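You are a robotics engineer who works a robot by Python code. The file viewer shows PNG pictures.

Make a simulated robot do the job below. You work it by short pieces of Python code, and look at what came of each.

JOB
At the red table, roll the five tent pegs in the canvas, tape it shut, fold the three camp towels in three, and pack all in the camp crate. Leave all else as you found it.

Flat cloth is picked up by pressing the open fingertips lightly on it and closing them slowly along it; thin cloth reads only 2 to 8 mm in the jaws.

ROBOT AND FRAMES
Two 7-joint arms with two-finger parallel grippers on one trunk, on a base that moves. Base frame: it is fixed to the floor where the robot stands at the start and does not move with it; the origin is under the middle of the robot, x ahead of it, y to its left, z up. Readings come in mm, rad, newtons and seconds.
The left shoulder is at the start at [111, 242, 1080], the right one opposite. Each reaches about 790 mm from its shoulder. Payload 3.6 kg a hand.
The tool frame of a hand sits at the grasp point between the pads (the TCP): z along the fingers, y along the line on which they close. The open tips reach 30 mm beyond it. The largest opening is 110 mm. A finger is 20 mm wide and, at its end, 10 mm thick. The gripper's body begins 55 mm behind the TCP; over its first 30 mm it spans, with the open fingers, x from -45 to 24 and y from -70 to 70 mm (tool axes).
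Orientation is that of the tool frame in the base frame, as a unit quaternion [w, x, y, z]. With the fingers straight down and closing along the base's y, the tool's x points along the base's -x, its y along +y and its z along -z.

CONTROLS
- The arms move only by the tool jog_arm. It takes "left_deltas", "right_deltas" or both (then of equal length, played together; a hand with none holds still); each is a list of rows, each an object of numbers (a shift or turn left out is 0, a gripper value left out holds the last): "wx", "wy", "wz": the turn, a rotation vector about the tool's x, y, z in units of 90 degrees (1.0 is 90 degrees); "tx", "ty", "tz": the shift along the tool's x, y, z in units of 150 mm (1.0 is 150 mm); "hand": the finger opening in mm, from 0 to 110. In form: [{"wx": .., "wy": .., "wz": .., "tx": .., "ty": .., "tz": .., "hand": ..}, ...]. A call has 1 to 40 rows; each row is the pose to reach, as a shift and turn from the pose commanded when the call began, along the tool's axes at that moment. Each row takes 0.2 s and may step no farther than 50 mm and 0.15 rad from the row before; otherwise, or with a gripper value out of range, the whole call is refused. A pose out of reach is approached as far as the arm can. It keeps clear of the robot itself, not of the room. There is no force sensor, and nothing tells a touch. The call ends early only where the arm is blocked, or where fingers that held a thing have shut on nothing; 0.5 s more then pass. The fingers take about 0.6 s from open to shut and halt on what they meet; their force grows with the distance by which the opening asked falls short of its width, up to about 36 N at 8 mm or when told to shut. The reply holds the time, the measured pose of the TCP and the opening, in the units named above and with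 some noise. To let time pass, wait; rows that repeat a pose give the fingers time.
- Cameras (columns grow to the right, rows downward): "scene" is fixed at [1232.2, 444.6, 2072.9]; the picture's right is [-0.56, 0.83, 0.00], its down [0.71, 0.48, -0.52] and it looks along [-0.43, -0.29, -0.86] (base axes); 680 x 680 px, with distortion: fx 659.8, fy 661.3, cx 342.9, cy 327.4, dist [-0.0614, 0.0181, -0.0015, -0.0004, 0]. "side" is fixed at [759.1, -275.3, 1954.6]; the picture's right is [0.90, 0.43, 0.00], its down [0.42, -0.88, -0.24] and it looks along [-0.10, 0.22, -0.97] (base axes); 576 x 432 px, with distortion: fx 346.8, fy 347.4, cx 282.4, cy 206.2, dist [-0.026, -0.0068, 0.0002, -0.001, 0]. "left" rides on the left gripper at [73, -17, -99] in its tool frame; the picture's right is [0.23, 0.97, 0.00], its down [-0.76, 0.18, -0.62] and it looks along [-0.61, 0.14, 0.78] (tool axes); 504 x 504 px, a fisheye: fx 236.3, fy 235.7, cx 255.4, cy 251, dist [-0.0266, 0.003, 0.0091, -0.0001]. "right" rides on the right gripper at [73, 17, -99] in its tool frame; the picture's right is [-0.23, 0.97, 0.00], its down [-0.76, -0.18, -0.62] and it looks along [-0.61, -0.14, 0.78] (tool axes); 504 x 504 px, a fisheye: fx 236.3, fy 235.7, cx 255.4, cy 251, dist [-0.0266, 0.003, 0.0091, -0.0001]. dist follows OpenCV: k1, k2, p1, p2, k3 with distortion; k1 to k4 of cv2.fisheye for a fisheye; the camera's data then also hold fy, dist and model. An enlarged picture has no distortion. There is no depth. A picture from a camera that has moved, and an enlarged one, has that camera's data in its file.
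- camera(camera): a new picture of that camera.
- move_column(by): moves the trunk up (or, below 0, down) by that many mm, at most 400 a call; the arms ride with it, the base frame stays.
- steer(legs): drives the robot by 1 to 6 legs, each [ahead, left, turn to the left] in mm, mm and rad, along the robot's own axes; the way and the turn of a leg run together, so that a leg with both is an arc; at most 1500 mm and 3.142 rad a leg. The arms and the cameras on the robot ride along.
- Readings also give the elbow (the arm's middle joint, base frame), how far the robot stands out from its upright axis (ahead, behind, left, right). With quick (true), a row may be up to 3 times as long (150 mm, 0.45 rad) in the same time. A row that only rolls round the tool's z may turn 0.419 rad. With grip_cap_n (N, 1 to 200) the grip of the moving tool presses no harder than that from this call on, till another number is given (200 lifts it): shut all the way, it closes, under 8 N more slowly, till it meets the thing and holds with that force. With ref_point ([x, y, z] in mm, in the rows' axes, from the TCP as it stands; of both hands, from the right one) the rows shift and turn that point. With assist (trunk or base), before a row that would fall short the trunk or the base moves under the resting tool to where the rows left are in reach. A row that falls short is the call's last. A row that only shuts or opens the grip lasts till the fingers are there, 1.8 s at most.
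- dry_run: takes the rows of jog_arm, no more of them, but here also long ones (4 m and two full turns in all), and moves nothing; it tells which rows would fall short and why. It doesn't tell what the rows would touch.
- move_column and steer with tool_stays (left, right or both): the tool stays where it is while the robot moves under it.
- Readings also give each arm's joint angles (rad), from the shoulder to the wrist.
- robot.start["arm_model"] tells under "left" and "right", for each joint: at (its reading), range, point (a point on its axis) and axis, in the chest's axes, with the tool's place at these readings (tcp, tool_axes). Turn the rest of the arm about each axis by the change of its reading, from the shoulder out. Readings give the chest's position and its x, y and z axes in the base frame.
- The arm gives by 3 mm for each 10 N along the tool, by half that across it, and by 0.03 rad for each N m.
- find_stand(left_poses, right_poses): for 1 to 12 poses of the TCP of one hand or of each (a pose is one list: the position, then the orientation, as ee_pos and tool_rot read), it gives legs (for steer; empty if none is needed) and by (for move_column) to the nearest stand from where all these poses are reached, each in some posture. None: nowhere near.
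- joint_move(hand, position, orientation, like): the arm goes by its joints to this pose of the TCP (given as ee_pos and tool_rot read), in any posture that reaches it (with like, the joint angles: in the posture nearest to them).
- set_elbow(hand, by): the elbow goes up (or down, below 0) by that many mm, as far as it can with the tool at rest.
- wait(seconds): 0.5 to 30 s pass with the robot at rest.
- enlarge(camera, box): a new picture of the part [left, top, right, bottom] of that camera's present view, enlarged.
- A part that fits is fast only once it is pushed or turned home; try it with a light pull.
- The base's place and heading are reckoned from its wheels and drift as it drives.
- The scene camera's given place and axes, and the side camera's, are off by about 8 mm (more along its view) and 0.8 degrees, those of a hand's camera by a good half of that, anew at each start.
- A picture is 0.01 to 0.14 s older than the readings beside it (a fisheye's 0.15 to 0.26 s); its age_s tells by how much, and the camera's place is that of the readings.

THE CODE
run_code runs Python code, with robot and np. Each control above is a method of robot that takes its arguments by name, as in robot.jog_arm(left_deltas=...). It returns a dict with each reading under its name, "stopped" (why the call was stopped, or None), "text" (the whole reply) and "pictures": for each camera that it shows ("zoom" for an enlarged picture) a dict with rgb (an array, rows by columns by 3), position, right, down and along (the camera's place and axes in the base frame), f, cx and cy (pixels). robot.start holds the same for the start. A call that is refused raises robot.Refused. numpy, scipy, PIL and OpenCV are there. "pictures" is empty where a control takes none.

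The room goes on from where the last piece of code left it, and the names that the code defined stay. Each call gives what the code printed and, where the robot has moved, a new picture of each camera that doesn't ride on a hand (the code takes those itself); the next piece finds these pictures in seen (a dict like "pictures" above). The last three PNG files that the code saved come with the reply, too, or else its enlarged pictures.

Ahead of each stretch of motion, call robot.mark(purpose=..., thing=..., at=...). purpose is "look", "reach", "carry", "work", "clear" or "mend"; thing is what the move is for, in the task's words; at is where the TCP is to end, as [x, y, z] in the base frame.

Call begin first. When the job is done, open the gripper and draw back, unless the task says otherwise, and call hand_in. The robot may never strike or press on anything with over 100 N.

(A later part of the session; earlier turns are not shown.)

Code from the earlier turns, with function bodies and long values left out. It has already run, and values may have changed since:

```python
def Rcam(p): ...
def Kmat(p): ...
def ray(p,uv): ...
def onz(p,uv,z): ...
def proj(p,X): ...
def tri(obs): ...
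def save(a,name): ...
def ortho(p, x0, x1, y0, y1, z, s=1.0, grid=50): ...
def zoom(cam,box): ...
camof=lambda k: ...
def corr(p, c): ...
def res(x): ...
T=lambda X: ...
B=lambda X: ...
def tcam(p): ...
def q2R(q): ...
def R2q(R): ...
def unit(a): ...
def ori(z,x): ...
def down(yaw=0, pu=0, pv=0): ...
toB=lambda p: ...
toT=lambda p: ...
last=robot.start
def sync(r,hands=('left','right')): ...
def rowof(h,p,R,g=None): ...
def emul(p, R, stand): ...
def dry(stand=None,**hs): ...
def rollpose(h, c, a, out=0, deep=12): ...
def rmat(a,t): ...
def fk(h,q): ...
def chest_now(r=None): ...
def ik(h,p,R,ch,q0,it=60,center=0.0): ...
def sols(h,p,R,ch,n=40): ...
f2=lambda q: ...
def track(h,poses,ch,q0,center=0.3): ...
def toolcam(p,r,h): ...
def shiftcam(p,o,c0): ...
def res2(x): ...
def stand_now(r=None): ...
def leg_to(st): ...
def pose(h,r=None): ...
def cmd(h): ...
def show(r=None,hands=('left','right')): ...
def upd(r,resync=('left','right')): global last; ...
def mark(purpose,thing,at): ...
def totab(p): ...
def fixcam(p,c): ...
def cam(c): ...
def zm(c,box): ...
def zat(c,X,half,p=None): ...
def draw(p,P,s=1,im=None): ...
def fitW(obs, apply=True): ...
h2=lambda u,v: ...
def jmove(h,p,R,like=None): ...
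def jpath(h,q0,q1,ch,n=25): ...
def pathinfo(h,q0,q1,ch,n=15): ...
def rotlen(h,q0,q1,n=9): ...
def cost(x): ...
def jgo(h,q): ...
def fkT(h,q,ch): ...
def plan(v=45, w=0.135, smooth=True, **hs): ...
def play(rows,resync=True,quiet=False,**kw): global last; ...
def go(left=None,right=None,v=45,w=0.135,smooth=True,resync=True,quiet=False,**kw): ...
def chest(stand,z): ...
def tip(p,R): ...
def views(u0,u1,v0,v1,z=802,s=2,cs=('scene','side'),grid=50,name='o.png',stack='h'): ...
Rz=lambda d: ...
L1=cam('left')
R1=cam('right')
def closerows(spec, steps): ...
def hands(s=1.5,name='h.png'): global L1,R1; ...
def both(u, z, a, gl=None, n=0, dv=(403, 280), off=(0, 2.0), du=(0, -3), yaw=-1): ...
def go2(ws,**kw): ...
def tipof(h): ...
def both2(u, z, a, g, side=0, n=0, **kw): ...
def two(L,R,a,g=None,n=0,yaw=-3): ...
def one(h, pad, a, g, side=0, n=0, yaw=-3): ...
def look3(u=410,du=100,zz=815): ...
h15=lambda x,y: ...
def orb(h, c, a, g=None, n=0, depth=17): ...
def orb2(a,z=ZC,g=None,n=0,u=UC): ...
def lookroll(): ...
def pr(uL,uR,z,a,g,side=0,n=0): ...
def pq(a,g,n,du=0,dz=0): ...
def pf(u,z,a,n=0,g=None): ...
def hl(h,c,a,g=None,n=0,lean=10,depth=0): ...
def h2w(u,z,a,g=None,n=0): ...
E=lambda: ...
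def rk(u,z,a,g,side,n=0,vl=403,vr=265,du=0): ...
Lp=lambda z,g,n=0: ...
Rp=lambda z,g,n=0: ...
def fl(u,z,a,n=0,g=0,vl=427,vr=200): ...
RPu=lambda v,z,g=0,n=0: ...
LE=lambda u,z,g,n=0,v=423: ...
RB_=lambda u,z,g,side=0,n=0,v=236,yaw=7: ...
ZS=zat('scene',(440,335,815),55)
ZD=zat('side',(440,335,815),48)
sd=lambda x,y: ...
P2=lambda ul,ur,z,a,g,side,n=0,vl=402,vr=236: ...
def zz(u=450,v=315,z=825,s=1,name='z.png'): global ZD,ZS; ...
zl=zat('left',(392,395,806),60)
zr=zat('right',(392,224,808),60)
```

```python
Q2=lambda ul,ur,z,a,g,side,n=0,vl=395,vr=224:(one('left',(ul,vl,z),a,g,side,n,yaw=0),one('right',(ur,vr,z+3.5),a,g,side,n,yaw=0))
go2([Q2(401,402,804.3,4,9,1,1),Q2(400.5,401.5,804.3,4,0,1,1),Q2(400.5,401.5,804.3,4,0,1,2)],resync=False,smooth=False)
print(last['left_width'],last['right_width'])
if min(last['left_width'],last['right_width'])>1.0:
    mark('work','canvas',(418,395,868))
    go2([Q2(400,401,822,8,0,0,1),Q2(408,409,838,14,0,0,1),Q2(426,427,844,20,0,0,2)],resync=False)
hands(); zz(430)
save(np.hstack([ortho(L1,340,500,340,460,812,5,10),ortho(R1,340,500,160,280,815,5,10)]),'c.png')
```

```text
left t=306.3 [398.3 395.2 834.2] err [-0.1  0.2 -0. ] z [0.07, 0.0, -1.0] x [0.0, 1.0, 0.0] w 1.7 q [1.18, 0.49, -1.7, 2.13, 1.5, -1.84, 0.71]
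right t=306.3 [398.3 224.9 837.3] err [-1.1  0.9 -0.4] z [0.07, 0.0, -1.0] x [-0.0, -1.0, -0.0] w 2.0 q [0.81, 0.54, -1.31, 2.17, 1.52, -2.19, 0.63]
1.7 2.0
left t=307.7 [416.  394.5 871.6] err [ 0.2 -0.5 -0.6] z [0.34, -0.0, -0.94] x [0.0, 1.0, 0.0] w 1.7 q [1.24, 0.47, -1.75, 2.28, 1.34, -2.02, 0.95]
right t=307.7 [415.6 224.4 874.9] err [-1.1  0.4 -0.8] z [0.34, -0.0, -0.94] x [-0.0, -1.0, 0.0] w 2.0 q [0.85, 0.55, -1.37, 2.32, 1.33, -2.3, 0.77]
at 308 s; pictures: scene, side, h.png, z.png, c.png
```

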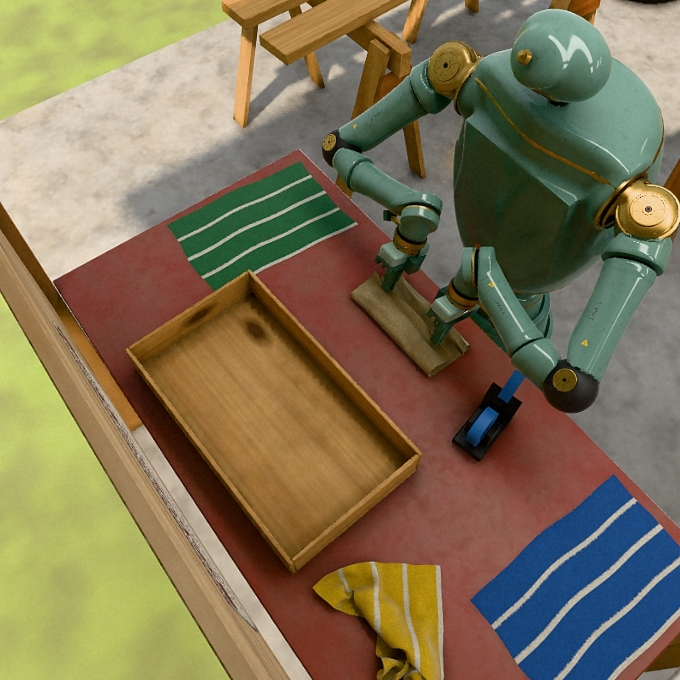

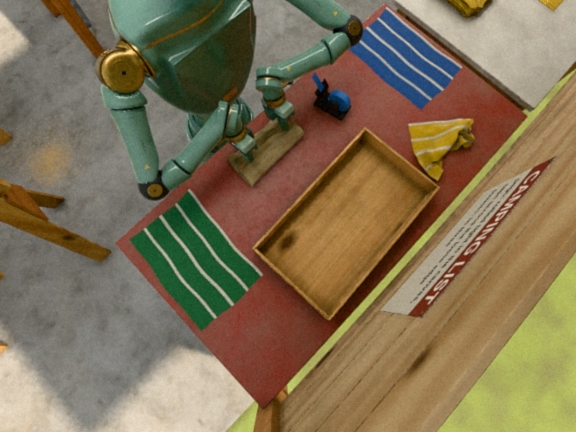

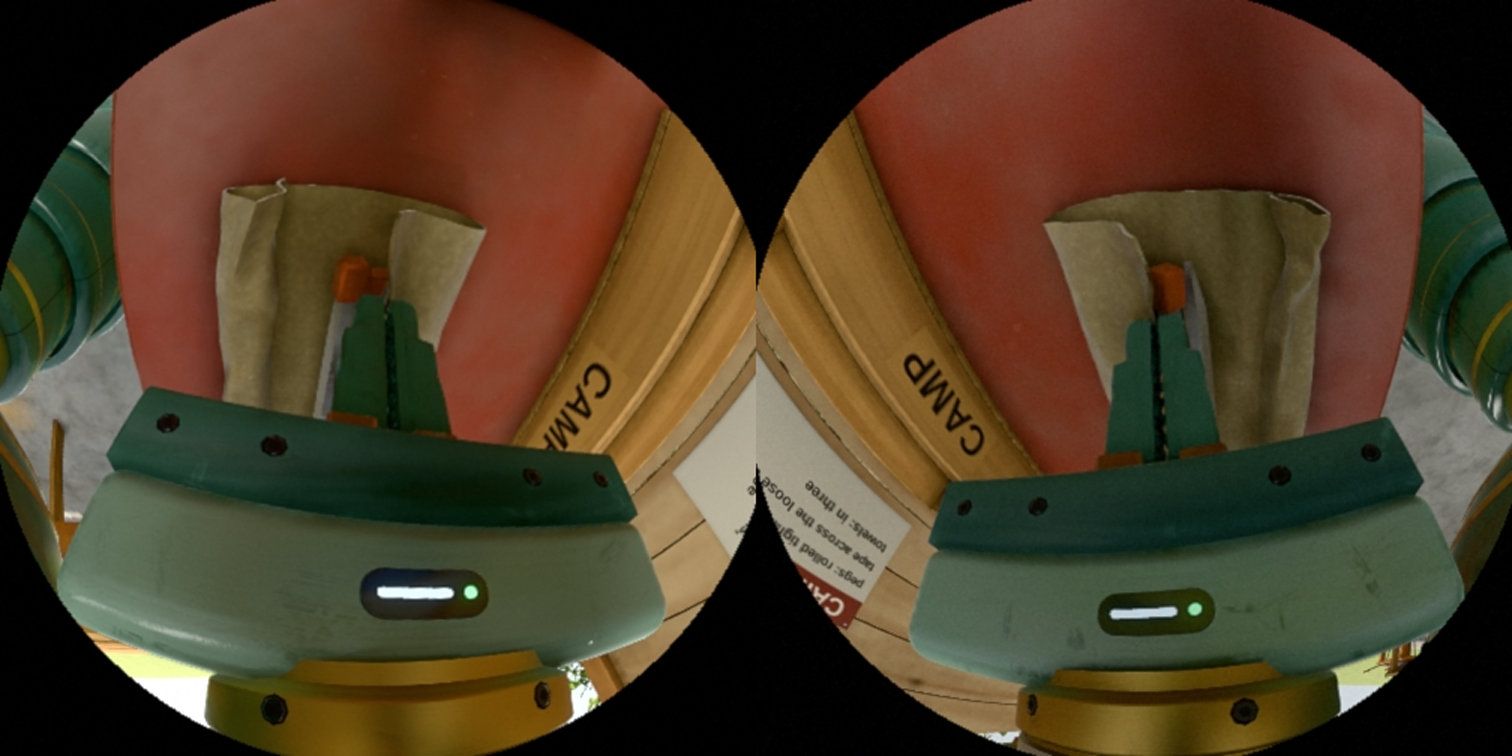

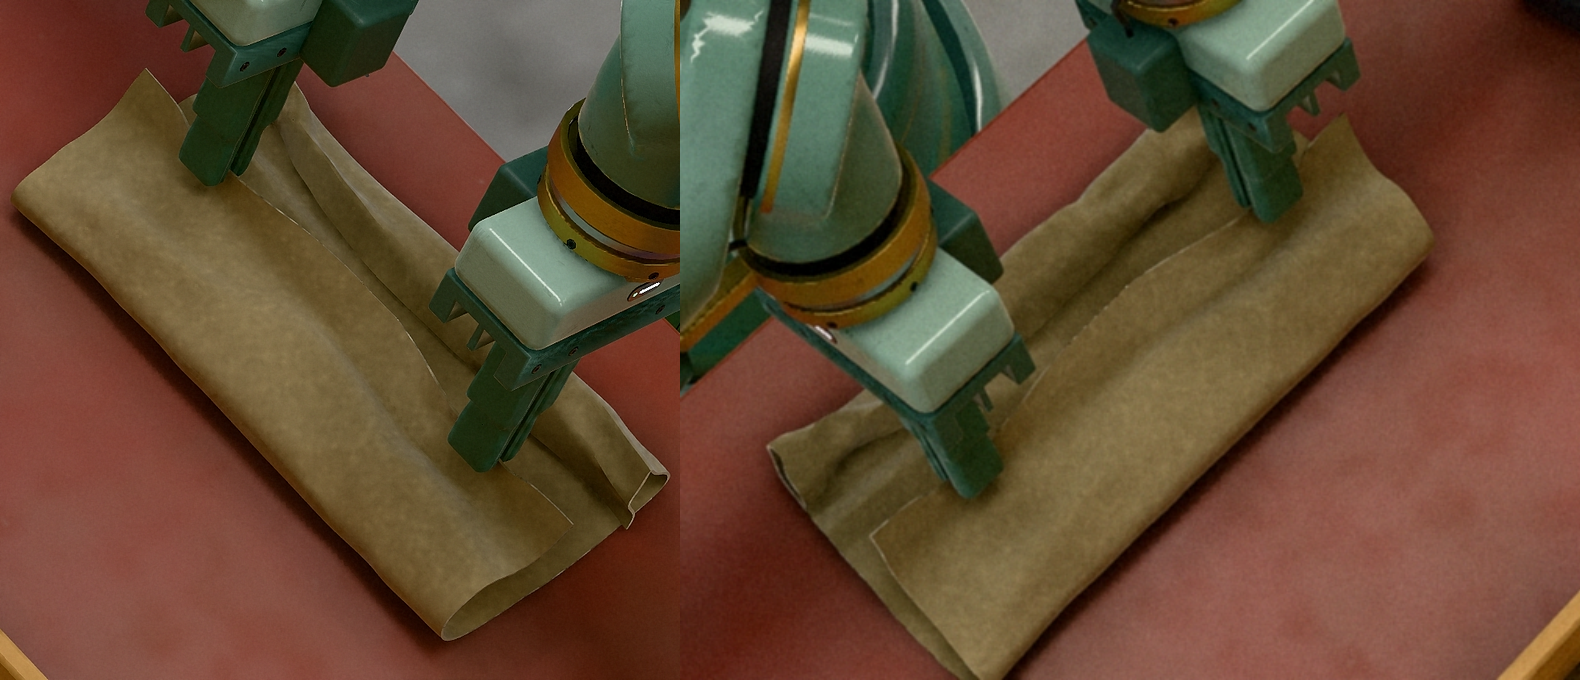

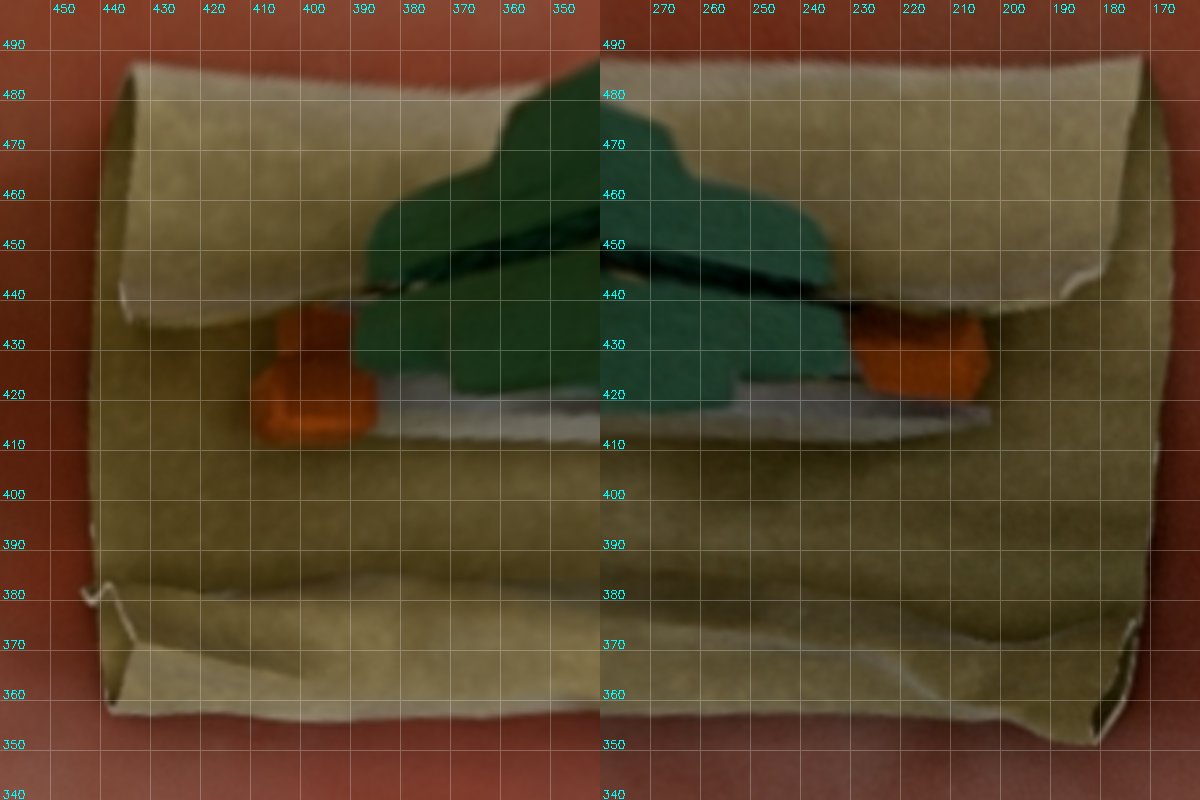

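```python
mark('work','canvas',(400,395,855))
go2([Q2(414,416,835,20,0,0,1),Q2(409,411,826,20,0,0,2)],resync=False,quiet=True)
mark('clear','canvas',(370,398,865))
go2([Q2(409.8,411.8,826.3,18,16,1,3),Q2(405,407,836,10,20,1,2),Q2(390,390,836,0,42,1,2,398,222)],resync=False,smooth=False)
hands(); zz(430)
save(np.hstack([ortho(L1,340,500,340,460,808,5,10),ortho(R1,340,500,160,280,811,5,10)]),'c.png')
```

```text
left t=311.0 [368.8 398.2 865.8] err [-0.2  0.2 -0.2] z [0.0, -0.0, -1.0] x [0.0, 1.0, -0.0] w 41.6 q [1.24, 0.5, -1.7, 2.25, 1.64, -1.9, 0.82]
right t=311.0 [368.4 222.5 869.1] err [-0.6  0.5 -0.4] z [0.0, -0.0, -1.0] x [0.0, -1.0, 0.0] w 41.9 q [0.9, 0.55, -1.35, 2.29, 1.73, -2.29, 0.82]
at 311 s; pictures: scene, side, h.png, z.png, c.png
```

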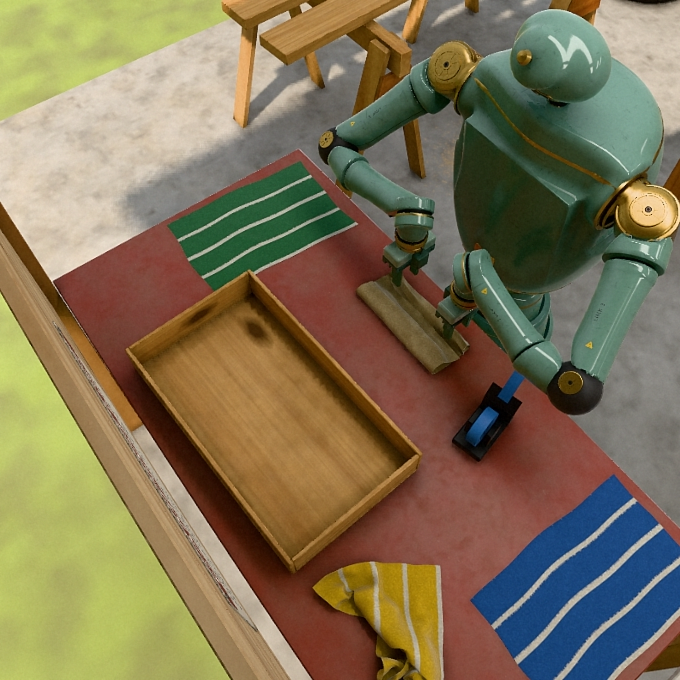

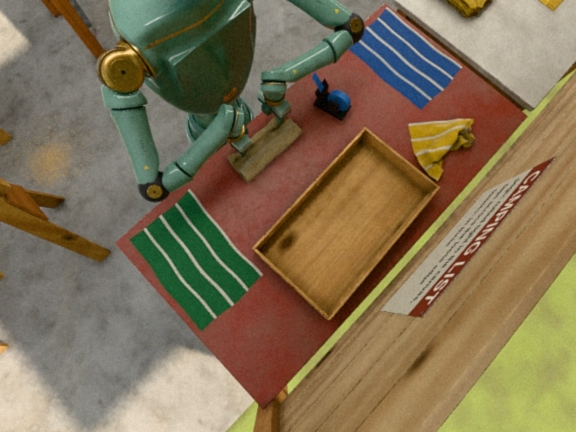

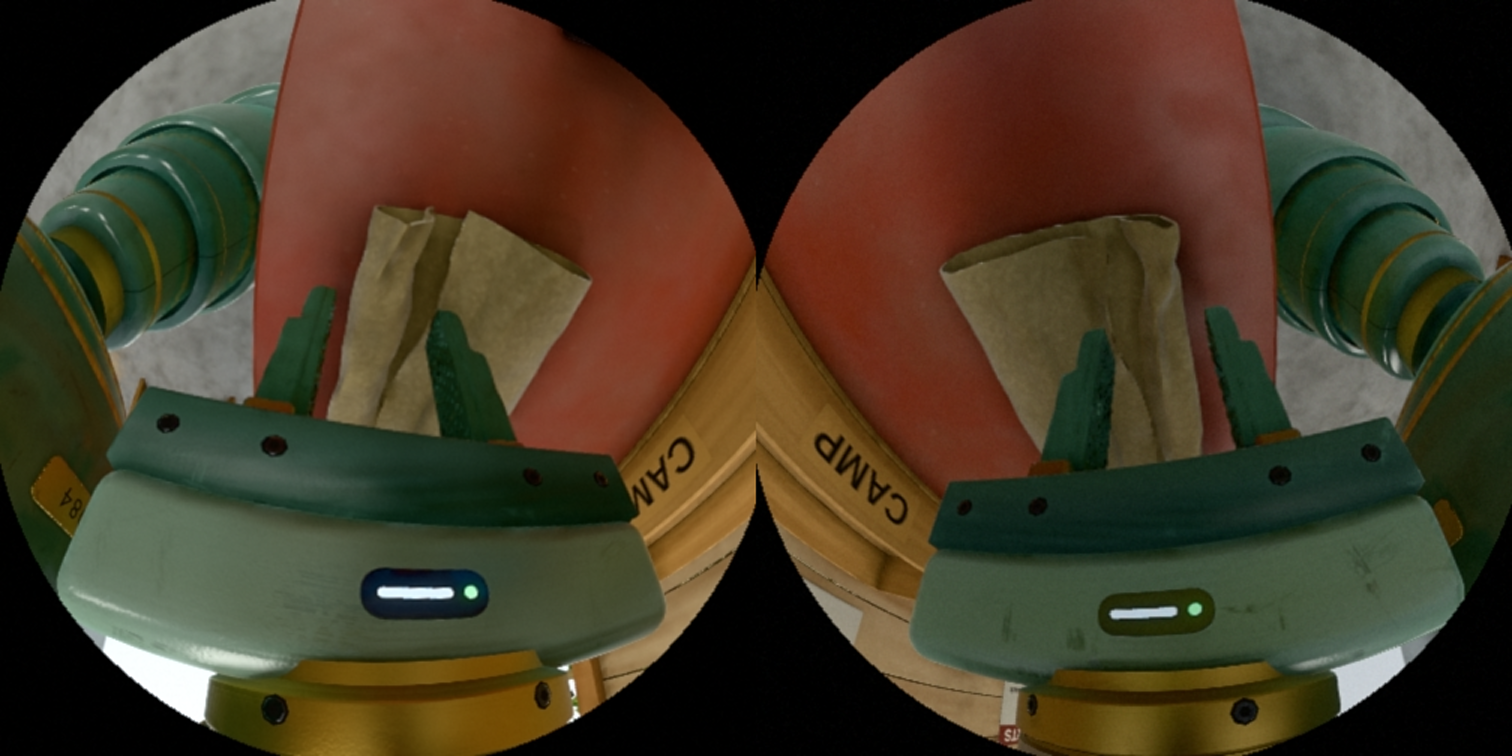

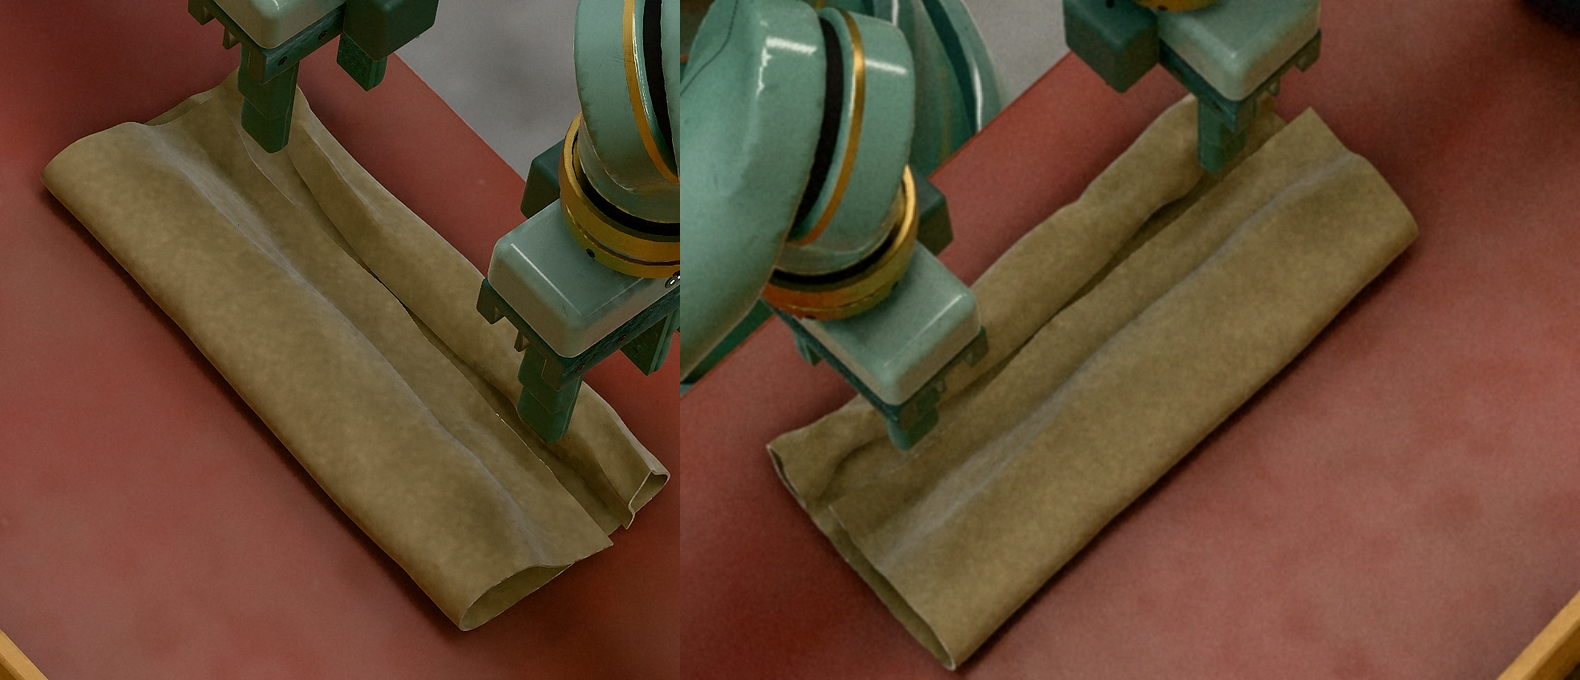

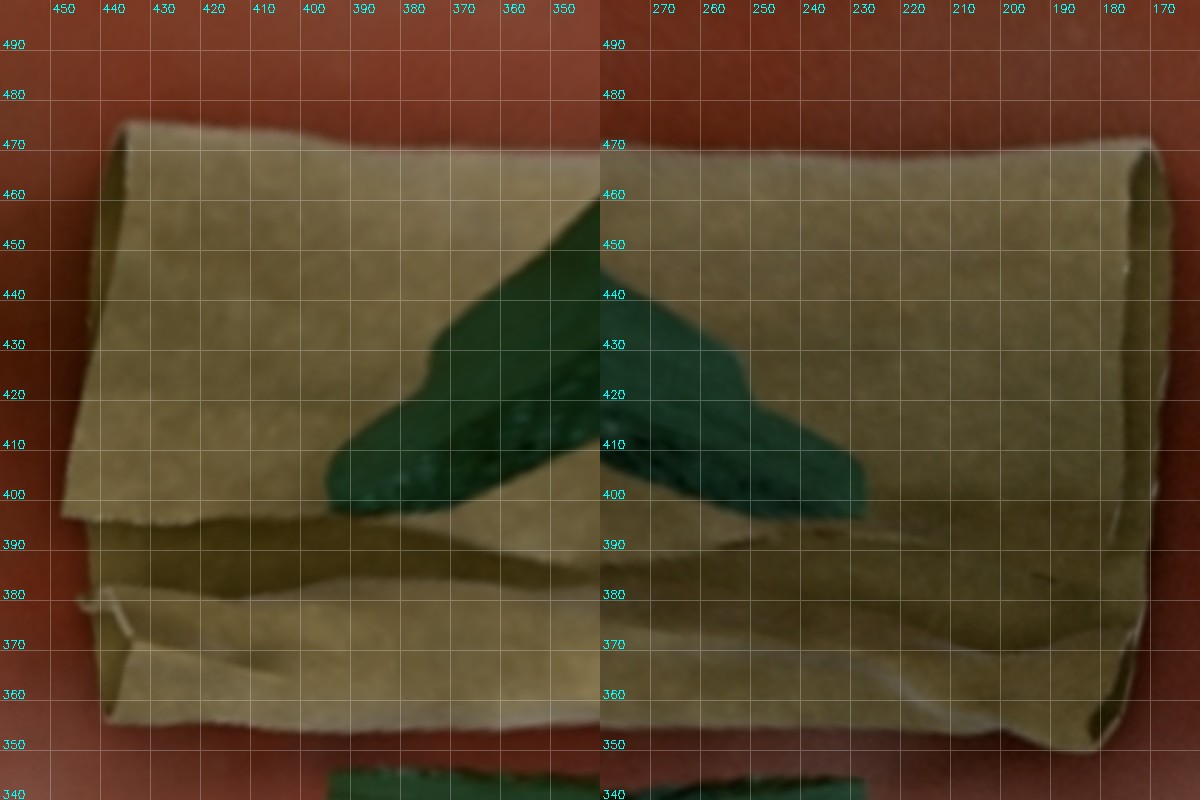

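```python
mark('reach','canvas',(380,398,832))
go2([Q2(389,384.5,818,-4,20,1,2,398,222),Q2(389,384.5,801.2,-4,20,1,3,398,222)],resync=False,smooth=False); print(E())
zl=zat('left',(380,398,804),70); zr=zat('right',(376,222,808),70)
save(np.hstack([zl['rgb'],zr['rgb']]),'a.png'); zz(420)
```

```text
left t=312.6 [381.  398.1 832. ] err [-0.1  0.1  0.2] z [-0.07, 0.0, -1.0] x [0.0, 1.0, 0.0] w 19.5 q [1.16, 0.5, -1.68, 2.1, 1.62, -1.82, 0.65]
right t=312.6 [376.3 222.6 835.3] err [-0.3  0.6 -0. ] z [-0.07, 0.0, -1.0] x [-0.0, -1.0, -0.0] w 19.8 q [0.79, 0.54, -1.29, 2.15, 1.67, -2.22, 0.65]
[0.2, -0.0]
at 313 s; pictures: scene, side, a.png, z.png
```

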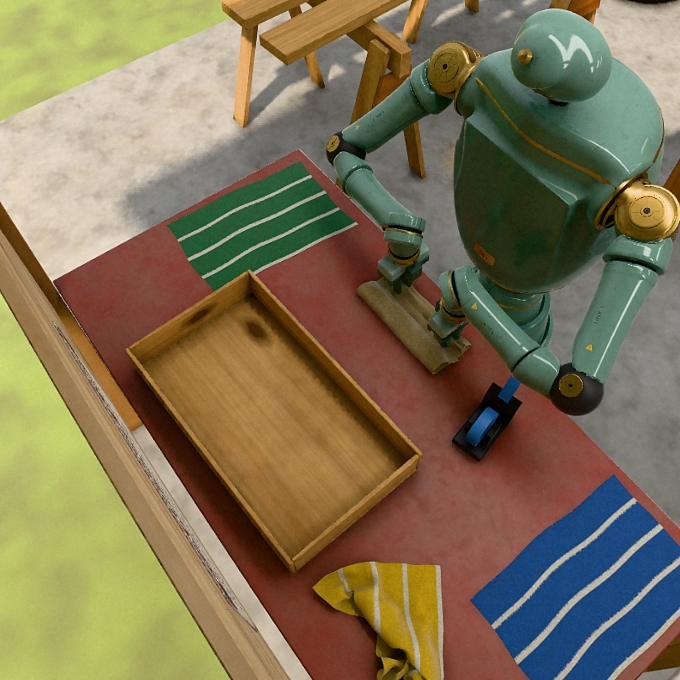

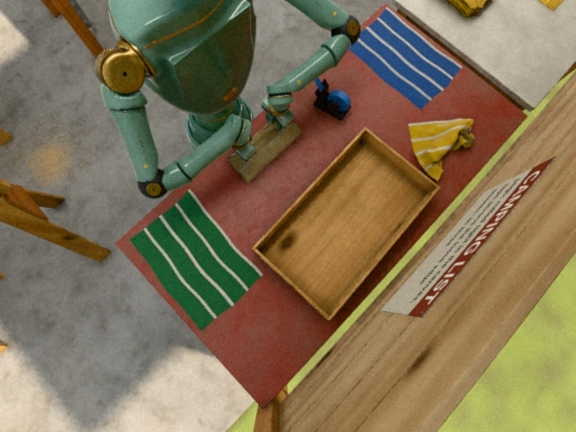

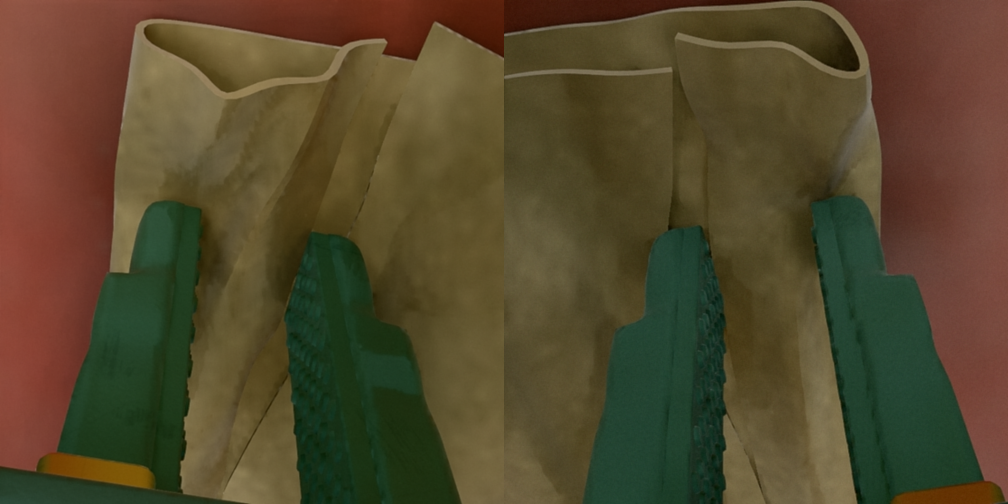

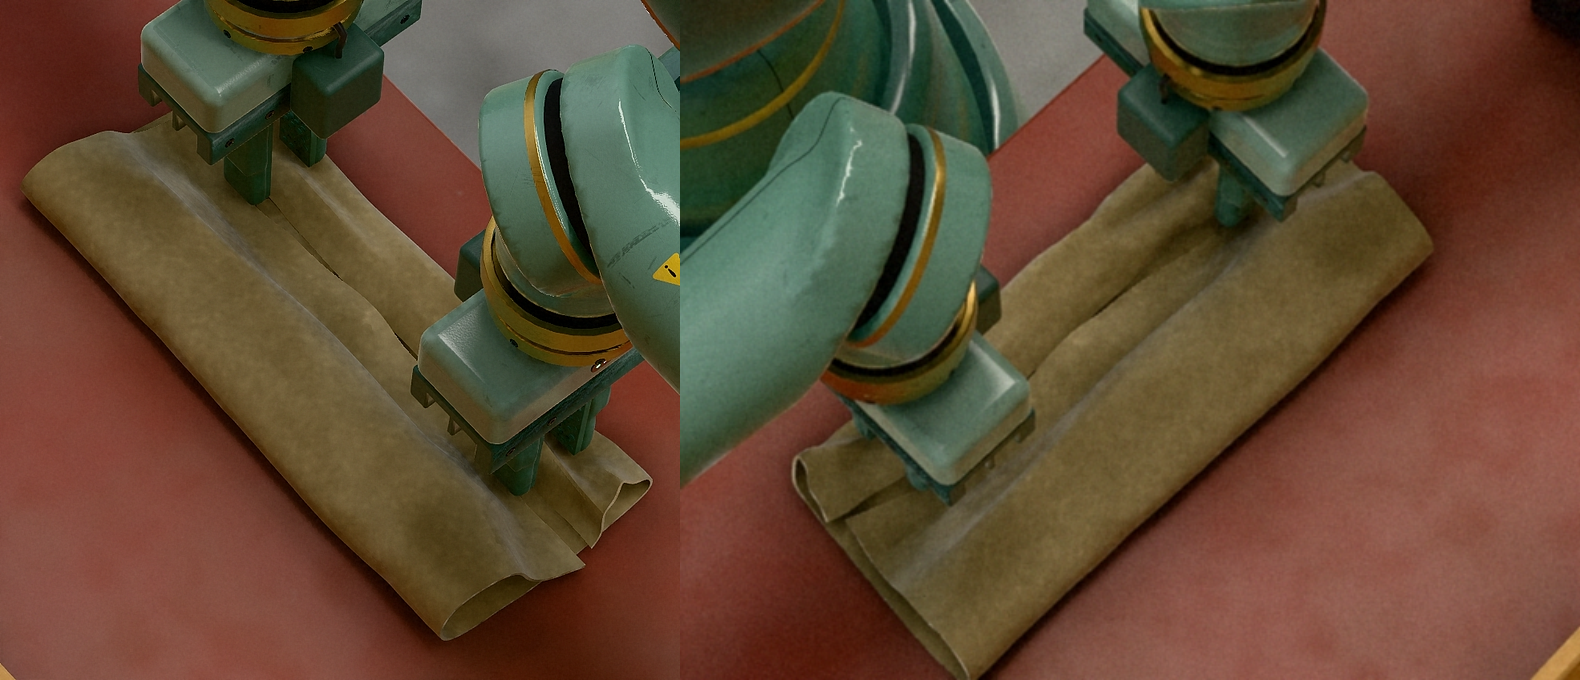

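```python
go2([Q2(389,384.5,801.0,0,20,1,1,398,222),Q2(389,384.5,801.0,0,14,1,1,398,222),Q2(389,384.5,801.2,0,8,1,1,398,222),Q2(388.5,384,801.4,0,0,1,1,398,222),Q2(388.5,384,801.4,0,0,1,2,398,222)],resync=False,smooth=False); print(E())
zl=zat('left',(385,398,804),80); zr=zat('right',(381,222,808),80)
save(np.hstack([zl['rgb'],zr['rgb']]),'a.png'); zz(420)
```

```text
left t=313.9 [388.3 397.9 831.5] err [-0.2 -0.1  0.1] z [-0.01, 0.0, -1.0] x [0.0, 1.0, 0.0] w 5.0 q [1.16, 0.5, -1.69, 2.12, 1.55, -1.83, 0.68]
right t=313.9 [382.9 222.8 835. ] err [-1.1  0.8  0.1] z [-0.0, -0.0, -1.0] x [-0.0, -1.0, 0.0] w 2.6 q [0.79, 0.54, -1.3, 2.17, 1.59, -2.22, 0.65]
[0.1, 0.1]
at 314 s; pictures: scene, side, a.png, z.png
```

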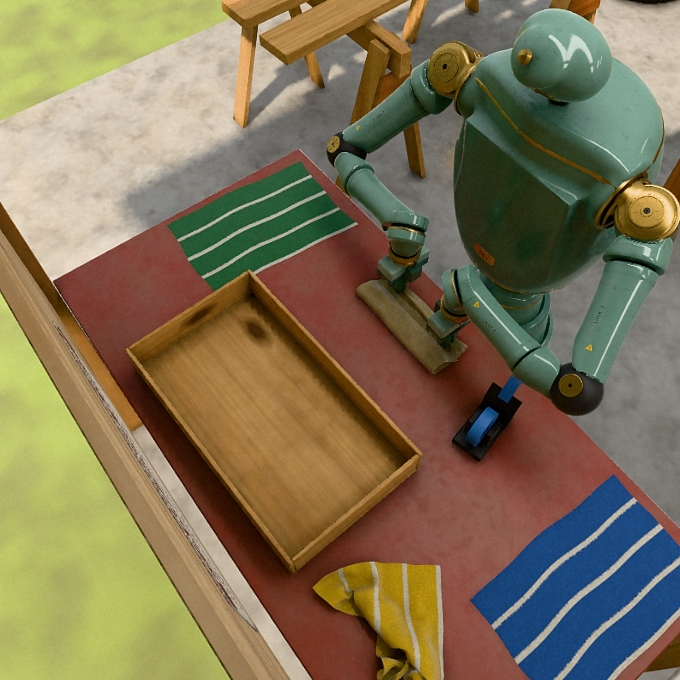

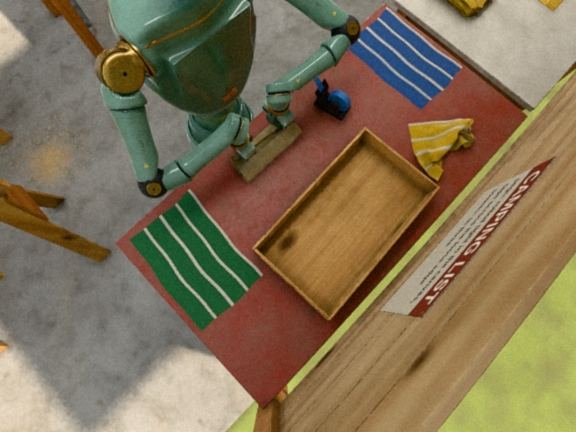

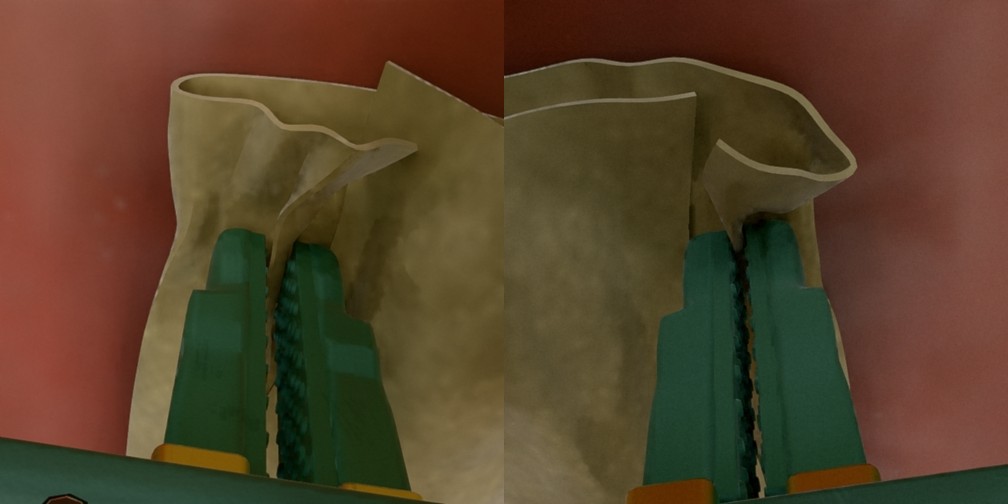

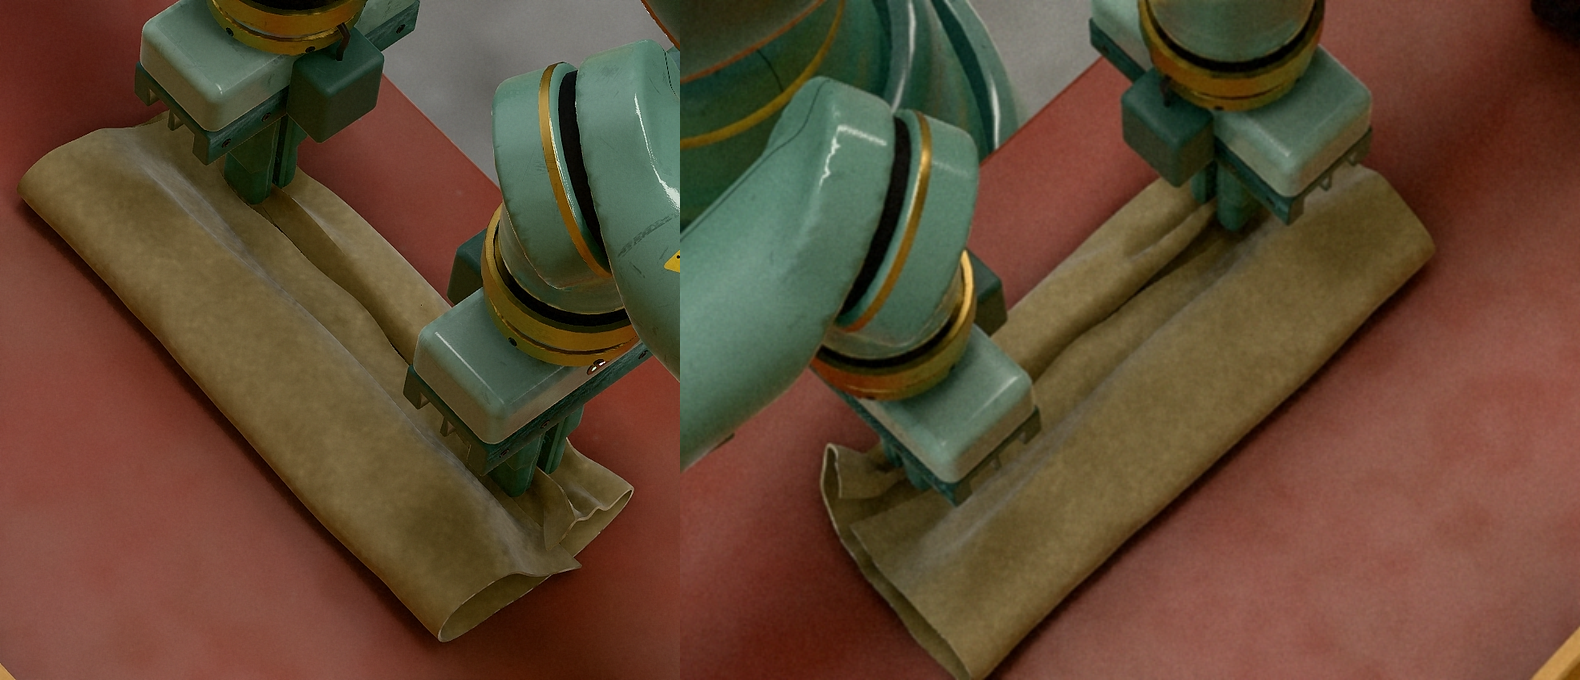

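```python
mark('work','canvas',(372,398,875))
go2([Q2(384,380,815,0,0,0,1,398,222),Q2(374,372,845,0,0,0,2,398,222)],resync=False)
hands(); zz(420)
```

```text
left t=315.1 [374.2 398.3 874.5] err [ 0.2  0.3 -0.5] z [-0.01, -0.0, -1.0] x [-0.0, 1.0, -0.0] w 5.0 q [1.26, 0.5, -1.68, 2.25, 1.69, -1.91, 0.82]
right t=315.1 [371.1 222.7 878.1] err [-0.9  0.7 -0.4] z [-0.0, -0.0, -1.0] x [-0.0, -1.0, 0.0] w 2.6 q [0.91, 0.55, -1.33, 2.29, 1.78, -2.33, 0.86]
at 315 s; pictures: scene, side, h.png, z.png
```

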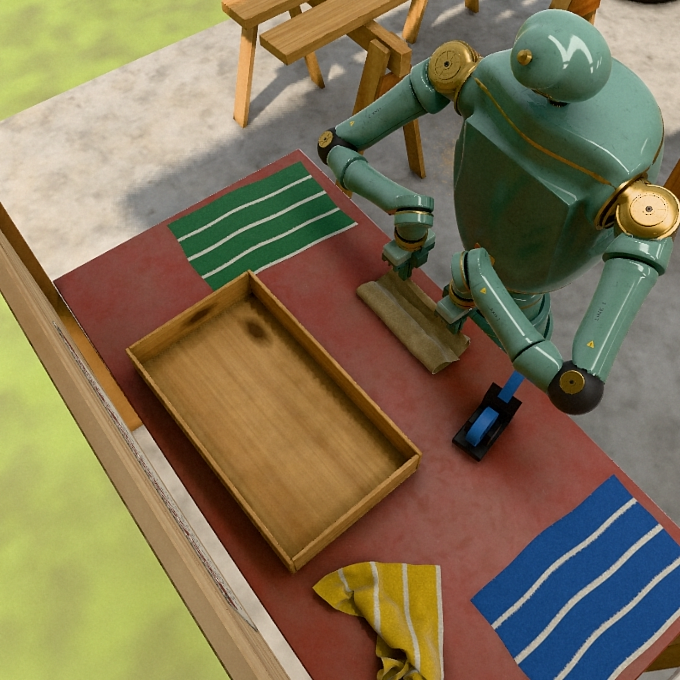

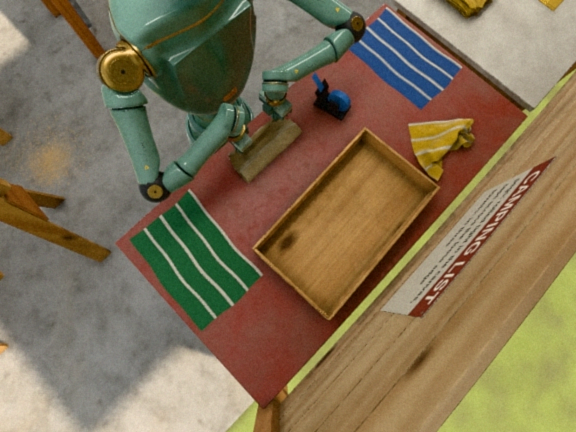

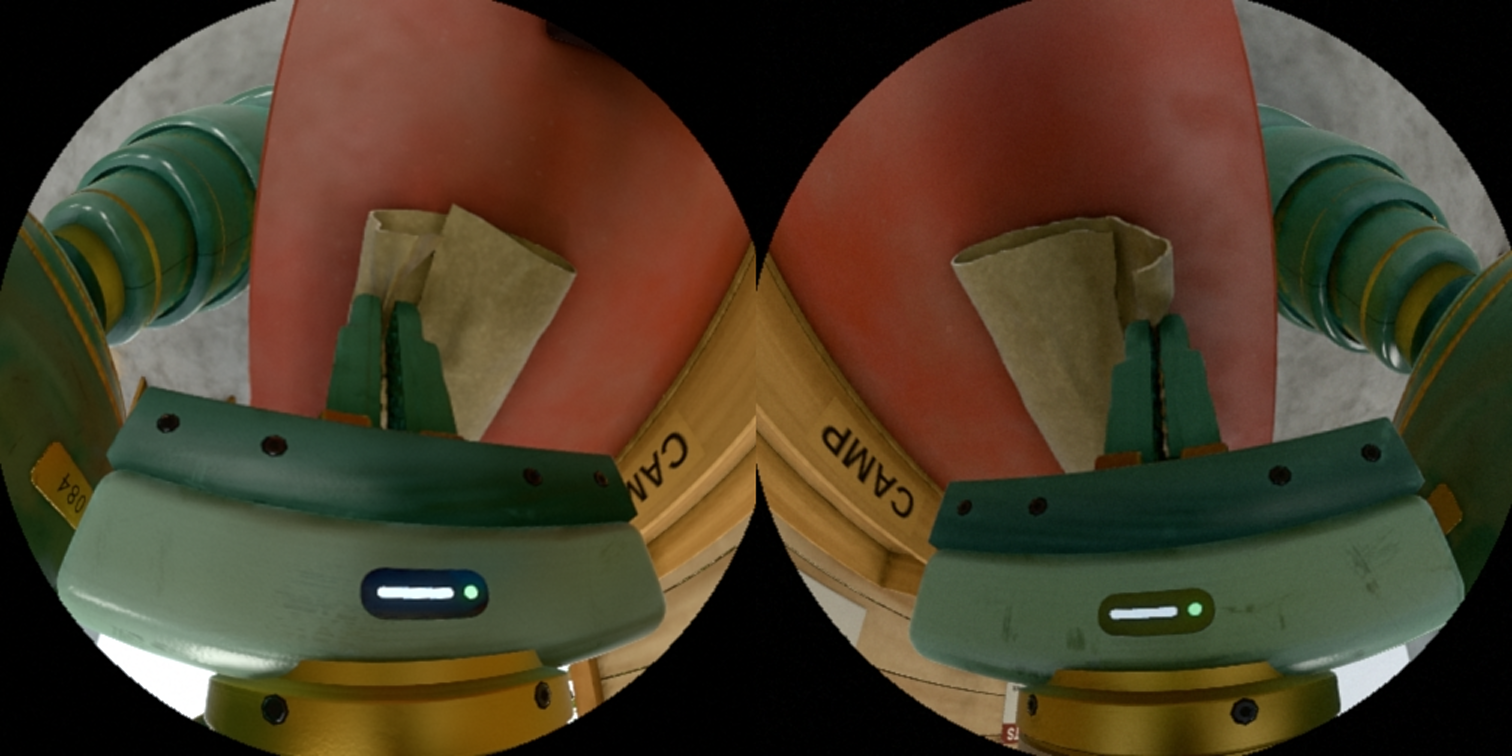

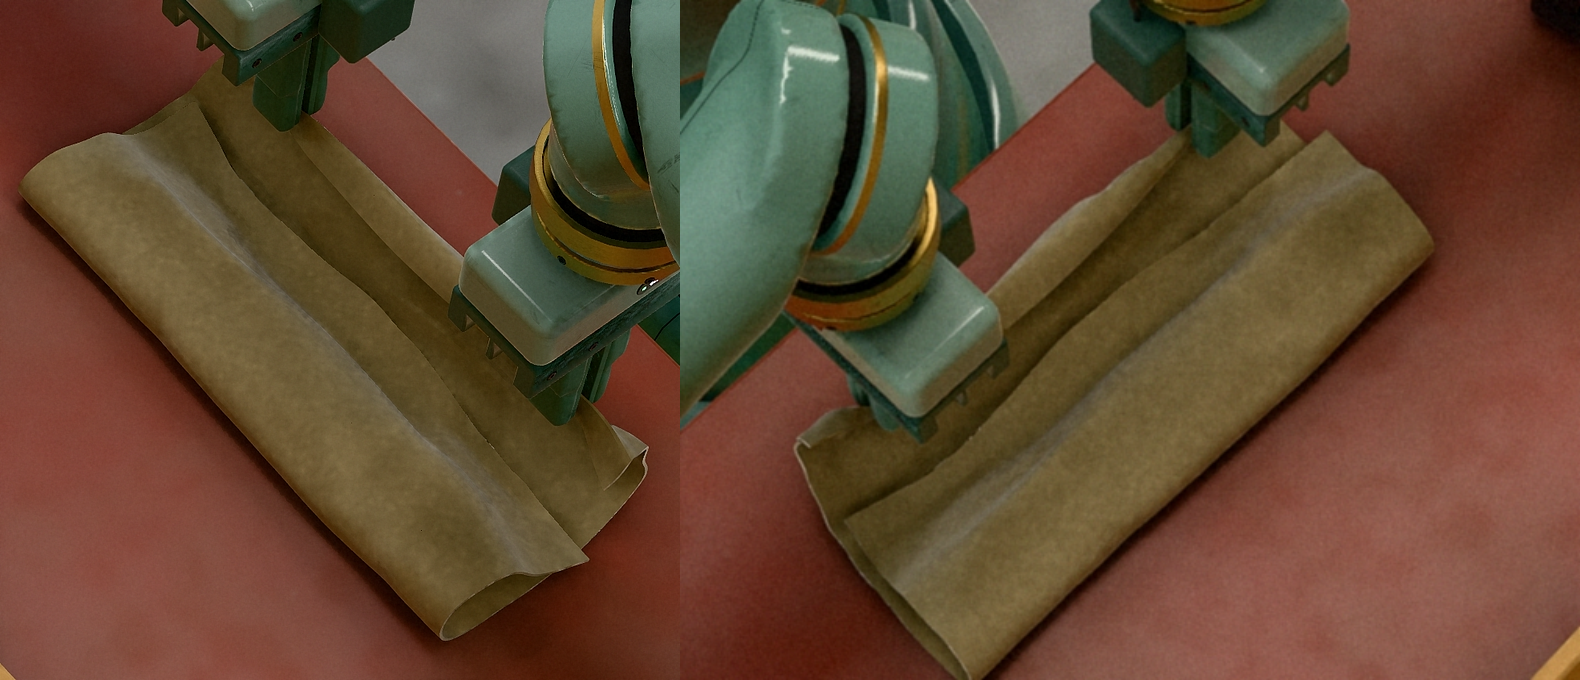

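```python
mark('work','canvas',(404,398,912))
go2([Q2(380,379,866,0,0,0,1,398,221),Q2(403,403,882,0,0,0,2,398,220)],resync=False)
hands(); zz(430)
zl=zat('left',(430,435,825),60); zr=zat('right',(430,180,828),60)
save(np.hstack([zl['rgb'],zr['rgb']]),'a.png')
```

```text
left t=316.3 [403.7 397.9 911.2] err [ 0.7 -0.1 -0.8] z [-0.01, 0.0, -1.0] x [-0.0, 1.0, 0.0] w 5.0 q [1.37, 0.51, -1.62, 2.21, 1.84, -1.92, 0.77]
right t=316.3 [402.4 221.4 914.9] err [-0.6  1.4 -0.6] z [-0.0, -0.0, -1.0] x [-0.0, -1.0, 0.0] w 2.6 q [1.06, 0.55, -1.3, 2.26, 1.95, -2.32, 0.85]
at 316 s; pictures: scene, side, h.png, z.png, a.png
```

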